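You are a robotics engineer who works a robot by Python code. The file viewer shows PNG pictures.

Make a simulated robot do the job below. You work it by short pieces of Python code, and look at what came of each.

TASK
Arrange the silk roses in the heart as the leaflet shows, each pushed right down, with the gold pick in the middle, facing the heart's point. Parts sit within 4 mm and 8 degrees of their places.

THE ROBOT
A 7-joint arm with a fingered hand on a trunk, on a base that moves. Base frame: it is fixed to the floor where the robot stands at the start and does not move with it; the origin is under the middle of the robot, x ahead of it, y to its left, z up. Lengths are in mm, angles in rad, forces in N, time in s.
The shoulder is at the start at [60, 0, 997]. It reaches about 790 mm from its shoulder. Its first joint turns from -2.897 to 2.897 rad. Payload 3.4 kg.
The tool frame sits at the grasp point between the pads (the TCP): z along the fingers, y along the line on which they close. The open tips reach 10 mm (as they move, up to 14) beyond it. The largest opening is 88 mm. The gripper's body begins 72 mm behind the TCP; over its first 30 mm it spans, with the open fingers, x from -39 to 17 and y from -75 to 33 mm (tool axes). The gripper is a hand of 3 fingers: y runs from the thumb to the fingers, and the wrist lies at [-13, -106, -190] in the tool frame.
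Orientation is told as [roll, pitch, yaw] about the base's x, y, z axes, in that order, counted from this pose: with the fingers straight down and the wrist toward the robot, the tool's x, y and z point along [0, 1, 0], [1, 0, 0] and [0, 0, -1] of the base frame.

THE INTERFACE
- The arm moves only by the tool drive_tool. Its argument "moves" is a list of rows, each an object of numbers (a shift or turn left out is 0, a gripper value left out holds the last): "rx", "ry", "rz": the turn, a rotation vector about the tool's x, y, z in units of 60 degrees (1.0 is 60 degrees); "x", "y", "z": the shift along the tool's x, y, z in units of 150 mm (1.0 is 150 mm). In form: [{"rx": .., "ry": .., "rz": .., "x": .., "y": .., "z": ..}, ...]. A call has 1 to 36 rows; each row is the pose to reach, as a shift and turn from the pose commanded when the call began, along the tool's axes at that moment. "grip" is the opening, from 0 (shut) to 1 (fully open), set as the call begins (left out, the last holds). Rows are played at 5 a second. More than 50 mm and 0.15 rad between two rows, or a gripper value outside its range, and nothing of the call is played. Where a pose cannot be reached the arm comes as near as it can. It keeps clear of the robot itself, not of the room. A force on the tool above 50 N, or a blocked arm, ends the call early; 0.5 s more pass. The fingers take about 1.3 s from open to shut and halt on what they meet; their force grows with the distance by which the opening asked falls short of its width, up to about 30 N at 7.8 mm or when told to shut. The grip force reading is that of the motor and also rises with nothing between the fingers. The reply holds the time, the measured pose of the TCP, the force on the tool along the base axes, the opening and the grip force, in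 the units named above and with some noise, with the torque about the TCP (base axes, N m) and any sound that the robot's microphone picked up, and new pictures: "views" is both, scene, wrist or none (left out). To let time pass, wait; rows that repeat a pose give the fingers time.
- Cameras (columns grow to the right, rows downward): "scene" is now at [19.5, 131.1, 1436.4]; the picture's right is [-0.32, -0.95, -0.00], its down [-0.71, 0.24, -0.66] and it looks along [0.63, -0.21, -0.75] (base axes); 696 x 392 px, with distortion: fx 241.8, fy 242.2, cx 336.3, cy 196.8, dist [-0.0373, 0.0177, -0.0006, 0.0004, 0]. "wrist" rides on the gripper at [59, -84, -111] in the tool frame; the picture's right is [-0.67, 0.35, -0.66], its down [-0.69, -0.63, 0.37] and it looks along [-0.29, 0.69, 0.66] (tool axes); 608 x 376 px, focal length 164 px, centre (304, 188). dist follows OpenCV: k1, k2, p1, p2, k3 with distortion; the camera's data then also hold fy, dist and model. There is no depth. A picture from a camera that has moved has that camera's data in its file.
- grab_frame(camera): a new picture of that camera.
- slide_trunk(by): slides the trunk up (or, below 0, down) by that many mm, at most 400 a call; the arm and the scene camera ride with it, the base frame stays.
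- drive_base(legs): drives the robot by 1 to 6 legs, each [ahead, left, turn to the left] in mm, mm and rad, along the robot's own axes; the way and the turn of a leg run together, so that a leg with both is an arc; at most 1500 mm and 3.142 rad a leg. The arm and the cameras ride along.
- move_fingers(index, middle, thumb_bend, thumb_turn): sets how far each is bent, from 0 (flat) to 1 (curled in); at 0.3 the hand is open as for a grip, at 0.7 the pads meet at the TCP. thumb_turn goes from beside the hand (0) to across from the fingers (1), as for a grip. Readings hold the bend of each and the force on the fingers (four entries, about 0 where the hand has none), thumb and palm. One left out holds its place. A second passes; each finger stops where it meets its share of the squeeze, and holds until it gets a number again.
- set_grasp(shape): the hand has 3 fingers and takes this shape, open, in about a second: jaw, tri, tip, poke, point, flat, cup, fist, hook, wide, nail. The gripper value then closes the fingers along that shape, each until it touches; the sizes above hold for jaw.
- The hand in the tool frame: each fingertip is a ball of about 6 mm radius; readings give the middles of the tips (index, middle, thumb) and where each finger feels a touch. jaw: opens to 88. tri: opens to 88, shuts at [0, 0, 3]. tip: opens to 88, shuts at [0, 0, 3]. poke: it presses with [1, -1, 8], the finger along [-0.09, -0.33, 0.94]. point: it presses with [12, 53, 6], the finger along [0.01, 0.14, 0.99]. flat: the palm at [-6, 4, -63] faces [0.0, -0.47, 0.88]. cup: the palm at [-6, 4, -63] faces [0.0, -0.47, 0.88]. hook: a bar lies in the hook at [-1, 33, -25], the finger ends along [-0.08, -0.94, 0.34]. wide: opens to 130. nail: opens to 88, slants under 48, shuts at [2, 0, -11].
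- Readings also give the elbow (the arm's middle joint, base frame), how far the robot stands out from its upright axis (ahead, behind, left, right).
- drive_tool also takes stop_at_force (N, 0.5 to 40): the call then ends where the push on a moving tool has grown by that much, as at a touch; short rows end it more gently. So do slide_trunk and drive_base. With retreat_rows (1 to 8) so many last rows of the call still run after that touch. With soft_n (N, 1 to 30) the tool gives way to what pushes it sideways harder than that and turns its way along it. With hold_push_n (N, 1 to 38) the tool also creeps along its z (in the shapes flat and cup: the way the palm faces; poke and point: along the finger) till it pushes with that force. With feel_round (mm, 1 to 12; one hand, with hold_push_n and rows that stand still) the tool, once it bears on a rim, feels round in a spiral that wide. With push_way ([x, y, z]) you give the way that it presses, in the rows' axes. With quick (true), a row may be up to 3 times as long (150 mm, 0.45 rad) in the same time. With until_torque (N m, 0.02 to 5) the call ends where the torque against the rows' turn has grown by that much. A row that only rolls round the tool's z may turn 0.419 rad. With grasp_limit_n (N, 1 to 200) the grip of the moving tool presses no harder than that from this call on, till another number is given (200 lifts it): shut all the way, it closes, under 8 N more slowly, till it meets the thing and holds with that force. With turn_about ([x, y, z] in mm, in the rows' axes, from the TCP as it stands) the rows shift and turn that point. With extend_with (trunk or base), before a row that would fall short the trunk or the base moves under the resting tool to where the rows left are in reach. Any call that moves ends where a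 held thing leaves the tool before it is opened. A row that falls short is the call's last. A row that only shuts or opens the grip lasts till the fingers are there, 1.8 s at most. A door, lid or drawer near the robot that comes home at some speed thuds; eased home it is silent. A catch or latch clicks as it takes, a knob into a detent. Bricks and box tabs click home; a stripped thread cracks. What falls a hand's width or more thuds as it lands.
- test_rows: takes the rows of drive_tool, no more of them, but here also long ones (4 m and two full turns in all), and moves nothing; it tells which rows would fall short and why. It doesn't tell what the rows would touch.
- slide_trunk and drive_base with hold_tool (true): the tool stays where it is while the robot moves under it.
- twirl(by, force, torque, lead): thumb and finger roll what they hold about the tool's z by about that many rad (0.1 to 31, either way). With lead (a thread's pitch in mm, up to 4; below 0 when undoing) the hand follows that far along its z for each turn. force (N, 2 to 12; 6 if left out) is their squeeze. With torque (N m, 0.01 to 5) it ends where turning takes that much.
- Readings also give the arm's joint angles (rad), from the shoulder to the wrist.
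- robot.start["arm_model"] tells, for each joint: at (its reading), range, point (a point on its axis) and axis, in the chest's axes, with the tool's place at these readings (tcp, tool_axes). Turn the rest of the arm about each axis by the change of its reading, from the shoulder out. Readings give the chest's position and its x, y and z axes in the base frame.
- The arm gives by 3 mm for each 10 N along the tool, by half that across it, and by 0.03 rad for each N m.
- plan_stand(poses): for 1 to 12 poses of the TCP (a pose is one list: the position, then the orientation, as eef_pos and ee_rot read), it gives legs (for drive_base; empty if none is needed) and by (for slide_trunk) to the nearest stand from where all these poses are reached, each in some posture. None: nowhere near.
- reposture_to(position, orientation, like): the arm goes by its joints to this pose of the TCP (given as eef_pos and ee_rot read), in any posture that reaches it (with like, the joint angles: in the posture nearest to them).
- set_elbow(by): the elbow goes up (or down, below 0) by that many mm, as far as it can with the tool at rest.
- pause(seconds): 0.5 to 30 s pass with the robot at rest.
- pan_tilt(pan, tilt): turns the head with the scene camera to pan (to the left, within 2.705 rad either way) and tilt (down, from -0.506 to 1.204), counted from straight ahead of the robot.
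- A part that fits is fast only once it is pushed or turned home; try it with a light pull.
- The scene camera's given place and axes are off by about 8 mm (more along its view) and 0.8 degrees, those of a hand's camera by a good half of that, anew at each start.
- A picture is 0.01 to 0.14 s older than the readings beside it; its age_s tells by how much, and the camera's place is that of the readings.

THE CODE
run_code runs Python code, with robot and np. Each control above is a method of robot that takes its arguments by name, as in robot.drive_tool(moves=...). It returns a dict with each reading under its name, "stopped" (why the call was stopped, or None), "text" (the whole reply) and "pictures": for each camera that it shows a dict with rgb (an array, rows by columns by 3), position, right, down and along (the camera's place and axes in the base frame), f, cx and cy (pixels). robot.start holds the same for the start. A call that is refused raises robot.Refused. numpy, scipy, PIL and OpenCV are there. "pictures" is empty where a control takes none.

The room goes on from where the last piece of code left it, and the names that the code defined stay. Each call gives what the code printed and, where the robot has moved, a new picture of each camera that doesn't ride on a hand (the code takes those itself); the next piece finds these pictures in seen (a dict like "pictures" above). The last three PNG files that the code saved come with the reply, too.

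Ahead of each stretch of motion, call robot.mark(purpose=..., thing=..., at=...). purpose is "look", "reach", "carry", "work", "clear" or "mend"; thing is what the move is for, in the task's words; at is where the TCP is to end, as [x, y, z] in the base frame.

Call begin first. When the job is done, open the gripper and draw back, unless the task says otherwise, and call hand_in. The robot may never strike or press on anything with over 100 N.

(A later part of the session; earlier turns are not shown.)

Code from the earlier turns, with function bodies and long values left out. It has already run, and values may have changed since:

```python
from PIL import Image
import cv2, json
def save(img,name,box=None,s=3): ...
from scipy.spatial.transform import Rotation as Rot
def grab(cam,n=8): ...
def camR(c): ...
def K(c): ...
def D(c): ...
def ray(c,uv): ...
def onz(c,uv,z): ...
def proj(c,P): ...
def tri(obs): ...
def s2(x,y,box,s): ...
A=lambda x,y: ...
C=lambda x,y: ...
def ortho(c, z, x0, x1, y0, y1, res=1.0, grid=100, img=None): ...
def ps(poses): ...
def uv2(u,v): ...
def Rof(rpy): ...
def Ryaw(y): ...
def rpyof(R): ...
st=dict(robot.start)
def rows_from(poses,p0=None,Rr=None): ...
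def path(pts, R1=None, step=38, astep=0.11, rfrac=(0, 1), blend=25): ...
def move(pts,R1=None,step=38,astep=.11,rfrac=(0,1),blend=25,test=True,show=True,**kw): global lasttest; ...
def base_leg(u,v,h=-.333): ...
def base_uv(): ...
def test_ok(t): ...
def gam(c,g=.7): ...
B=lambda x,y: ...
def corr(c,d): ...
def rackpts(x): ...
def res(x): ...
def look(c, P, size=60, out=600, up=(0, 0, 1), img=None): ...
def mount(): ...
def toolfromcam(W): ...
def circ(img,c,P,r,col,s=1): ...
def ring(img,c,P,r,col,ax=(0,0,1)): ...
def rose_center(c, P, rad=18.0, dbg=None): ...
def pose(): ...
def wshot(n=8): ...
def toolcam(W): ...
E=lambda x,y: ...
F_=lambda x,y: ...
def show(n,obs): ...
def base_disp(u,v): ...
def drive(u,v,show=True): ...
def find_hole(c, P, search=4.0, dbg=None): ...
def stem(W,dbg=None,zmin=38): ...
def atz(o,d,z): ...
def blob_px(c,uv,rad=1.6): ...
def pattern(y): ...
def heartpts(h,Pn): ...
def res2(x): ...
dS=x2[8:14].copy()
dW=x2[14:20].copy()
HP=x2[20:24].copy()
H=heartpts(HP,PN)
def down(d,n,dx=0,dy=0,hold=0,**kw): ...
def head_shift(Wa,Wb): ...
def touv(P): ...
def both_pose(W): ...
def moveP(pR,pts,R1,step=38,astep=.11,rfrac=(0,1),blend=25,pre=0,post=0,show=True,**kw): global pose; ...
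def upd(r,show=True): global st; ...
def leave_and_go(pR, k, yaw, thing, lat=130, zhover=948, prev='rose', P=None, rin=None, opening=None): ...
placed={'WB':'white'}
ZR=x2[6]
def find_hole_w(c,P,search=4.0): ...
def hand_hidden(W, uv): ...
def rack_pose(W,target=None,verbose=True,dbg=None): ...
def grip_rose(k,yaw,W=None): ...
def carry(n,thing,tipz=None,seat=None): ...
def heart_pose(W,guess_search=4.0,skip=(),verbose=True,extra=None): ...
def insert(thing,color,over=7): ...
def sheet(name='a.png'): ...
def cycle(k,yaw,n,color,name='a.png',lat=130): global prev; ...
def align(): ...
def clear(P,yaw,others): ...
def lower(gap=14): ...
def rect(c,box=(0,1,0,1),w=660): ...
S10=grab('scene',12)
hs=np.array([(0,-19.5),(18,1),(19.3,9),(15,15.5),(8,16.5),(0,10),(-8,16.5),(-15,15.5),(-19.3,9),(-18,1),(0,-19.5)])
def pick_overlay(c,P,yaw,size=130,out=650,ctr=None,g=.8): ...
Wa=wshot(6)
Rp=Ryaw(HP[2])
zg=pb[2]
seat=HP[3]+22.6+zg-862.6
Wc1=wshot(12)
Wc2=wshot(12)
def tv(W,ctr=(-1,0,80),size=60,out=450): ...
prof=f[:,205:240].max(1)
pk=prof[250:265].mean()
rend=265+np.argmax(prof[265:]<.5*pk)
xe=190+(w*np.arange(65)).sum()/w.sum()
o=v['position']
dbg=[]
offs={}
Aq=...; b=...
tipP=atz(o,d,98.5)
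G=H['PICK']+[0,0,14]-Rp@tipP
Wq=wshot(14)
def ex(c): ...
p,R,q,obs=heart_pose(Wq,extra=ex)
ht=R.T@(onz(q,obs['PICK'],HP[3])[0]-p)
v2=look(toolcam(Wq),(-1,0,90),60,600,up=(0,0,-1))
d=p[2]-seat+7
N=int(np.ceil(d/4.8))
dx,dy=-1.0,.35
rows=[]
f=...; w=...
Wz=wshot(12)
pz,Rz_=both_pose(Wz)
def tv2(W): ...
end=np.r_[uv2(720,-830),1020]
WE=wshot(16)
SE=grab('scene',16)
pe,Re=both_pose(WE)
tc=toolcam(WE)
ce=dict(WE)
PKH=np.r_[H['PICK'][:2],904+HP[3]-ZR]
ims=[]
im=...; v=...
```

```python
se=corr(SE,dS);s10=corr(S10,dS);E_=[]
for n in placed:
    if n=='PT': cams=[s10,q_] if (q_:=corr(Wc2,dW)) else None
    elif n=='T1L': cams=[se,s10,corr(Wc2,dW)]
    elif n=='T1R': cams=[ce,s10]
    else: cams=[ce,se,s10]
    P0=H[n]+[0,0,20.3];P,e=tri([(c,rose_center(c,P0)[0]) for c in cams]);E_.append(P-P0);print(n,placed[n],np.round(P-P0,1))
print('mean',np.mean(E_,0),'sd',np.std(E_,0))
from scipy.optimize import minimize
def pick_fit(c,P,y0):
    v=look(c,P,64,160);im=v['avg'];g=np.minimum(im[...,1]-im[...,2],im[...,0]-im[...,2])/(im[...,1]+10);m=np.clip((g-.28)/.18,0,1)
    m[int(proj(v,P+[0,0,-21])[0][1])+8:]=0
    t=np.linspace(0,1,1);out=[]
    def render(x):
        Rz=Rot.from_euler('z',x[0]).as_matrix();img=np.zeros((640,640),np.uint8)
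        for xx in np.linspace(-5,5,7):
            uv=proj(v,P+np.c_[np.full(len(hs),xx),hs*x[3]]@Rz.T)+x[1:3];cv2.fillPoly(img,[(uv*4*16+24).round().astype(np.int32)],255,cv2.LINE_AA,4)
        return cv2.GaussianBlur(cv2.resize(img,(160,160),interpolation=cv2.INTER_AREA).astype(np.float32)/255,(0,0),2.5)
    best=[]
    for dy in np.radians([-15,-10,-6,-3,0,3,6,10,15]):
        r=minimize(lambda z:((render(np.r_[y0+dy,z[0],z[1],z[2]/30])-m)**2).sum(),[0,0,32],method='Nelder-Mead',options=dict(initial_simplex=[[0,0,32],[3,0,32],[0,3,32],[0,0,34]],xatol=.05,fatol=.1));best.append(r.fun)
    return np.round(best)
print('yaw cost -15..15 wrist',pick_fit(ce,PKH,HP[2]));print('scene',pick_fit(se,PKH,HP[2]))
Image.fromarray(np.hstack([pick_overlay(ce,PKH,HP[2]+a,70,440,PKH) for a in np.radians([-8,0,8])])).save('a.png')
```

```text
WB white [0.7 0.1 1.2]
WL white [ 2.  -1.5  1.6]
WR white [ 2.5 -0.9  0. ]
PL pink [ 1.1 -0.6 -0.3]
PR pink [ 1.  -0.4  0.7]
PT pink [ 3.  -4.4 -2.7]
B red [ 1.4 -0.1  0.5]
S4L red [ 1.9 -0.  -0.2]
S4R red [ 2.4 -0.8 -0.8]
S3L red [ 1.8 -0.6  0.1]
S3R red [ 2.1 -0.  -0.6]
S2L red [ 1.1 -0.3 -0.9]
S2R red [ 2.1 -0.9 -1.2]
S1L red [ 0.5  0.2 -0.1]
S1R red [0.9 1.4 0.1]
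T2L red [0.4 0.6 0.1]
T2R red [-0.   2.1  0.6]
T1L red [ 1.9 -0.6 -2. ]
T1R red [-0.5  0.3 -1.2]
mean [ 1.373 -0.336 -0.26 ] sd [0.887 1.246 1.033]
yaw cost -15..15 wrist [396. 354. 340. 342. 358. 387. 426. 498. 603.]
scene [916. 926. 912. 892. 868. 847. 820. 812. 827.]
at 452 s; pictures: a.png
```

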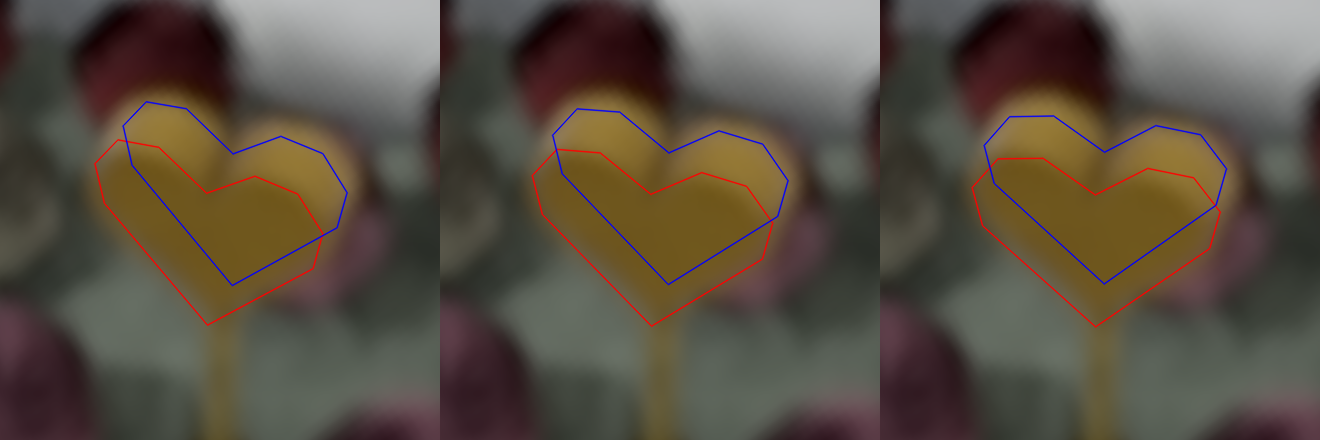

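```python
def face(c,P,yaw,xx,res=.2):
    Rz=Rot.from_euler('z',yaw).as_matrix();a=np.arange(26,-26.01,-res);z=np.arange(26,-26.01,-res);Aa,Z=np.meshgrid(a,z)
    Q=P+np.c_[np.full(Aa.size,xx),Aa.ravel(),Z.ravel()]@Rz.T;uv=proj(c,Q).reshape(*Aa.shape,2).astype(np.float32)
    return cv2.remap(c['avg'].astype(np.float32),uv[...,0],uv[...,1],cv2.INTER_CUBIC)
def symm(c,P,y0,lab):
    out=[]
    degs=np.arange(-12,13,2)
    for dg in degs:
        im=face(c,P,y0+np.radians(dg),-5);g=cv2.GaussianBlur(im[...,1],(0,0),2)
        e=-np.gradient(g,axis=0)   # bright top rim over darker face
        best=-1
        for sh in range(-15,16):
            cx=130+sh;Lh=e[25:85,cx-75:cx-12];Rh=e[25:85,cx+13:cx+76][:,::-1]
            Lh=np.clip(Lh,0,None);Rh=np.clip(Rh,0,None);s=(Lh*Rh).sum()/np.sqrt((Lh**2).sum()*(Rh**2).sum());best=max(best,s)
        out.append(best)
    print(lab,dict(zip(degs.tolist(),np.round(out,3).tolist())))
symm(ce,PKH,HP[2],'wrist');symm(se,PKH,HP[2],'scene')
ims=[np.clip(255*(face(ce,PKH,HP[2]+np.radians(a),-5,.15)/255).clip(0)**.7,0,255).astype(np.uint8) for a in (-8,-4,0,4)]
for im in ims:
    for r_ in range(20,340,33): im[r_,::3]=(255,255,255)
# in-hand view before release, against the same view in the rack before the grip
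def inhand(W,a):
    v=look(toolcam(W),(0,0,0),55,347,up=(0,0,-1));im=gam(v,.7);Rz=Rot.from_euler('z',np.radians(-a)).as_matrix()
    for yy in (-5,5):
        Q=np.c_[hs[:,0]*1.04,np.full(len(hs),yy),-hs[:,1]*1.04]@Rz.T+[-1.15,0,3]
        cv2.polylines(im,[(proj(v,Q)*16).round().astype(np.int32)],False,(255,0,0) if yy<0 else (0,0,255),1,cv2.LINE_AA,4)
    return im
Image.fromarray(np.vstack([np.hstack(ims),np.hstack([inhand(Wa,0),inhand(Wz,0),inhand(Wz,-4),inhand(Wz,-8)])])).save('a.png')
```

```text
wrist {-12: 0.5759999752044678, -10: 0.7049999833106995, -8: 0.8080000281333923, -6: 0.8889999985694885, -4: 0.9490000009536743, -2: 0.9649999737739563, 0: 0.9309999942779541, 2: 0.8539999723434448, 4: 0.7440000176429749, 6: 0.628000020980835, 8: 0.5429999828338623, 10: 0.4729999899864197, 12: 0.41100001335144043}
scene {-12: 0.6859999895095825, -10: 0.7570000290870667, -8: 0.8190000057220459, -6: 0.8659999966621399, -4: 0.8970000147819519, -2: 0.9139999747276306, 0: 0.9190000295639038, 2: 0.9139999747276306, 4: 0.8949999809265137, 6: 0.8519999980926514, 8: 0.7850000262260437, 10: 0.703000009059906, 12: 0.6150000095367432}
at 452 s; pictures: a.png
```

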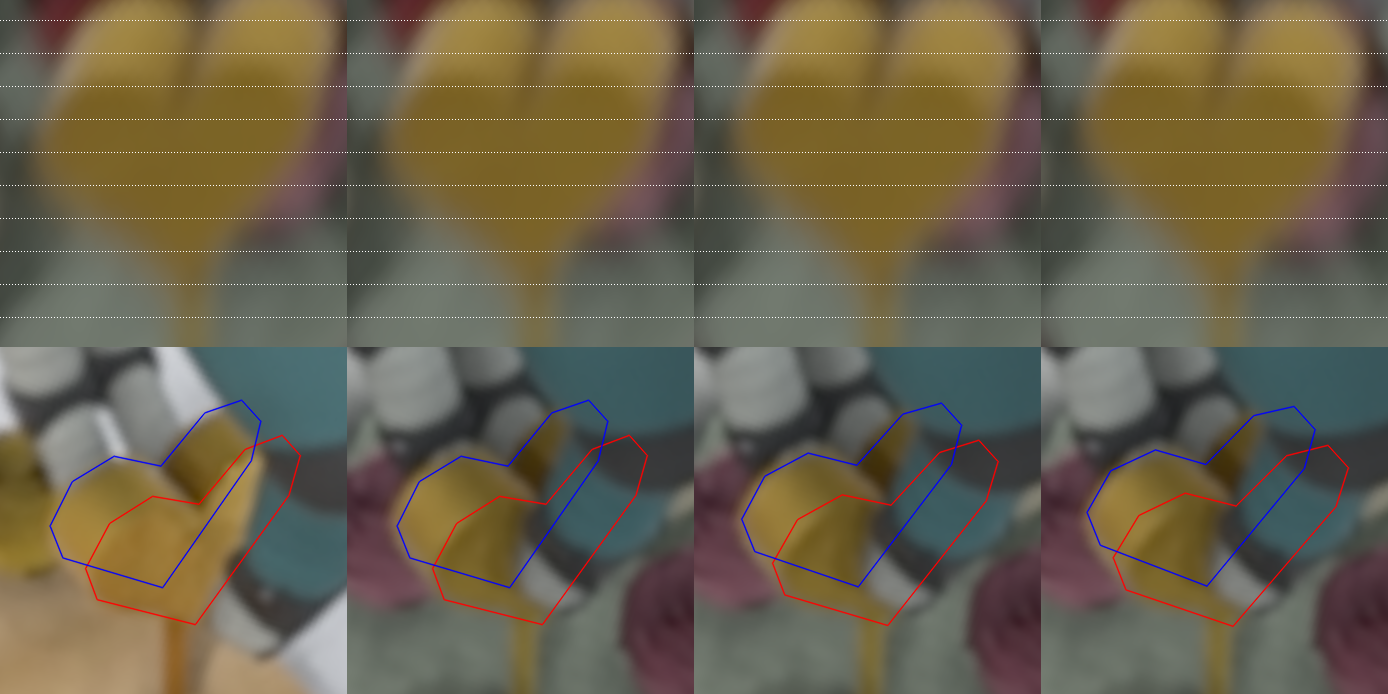

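Request:
hand_in()

```text
Handed in.
```

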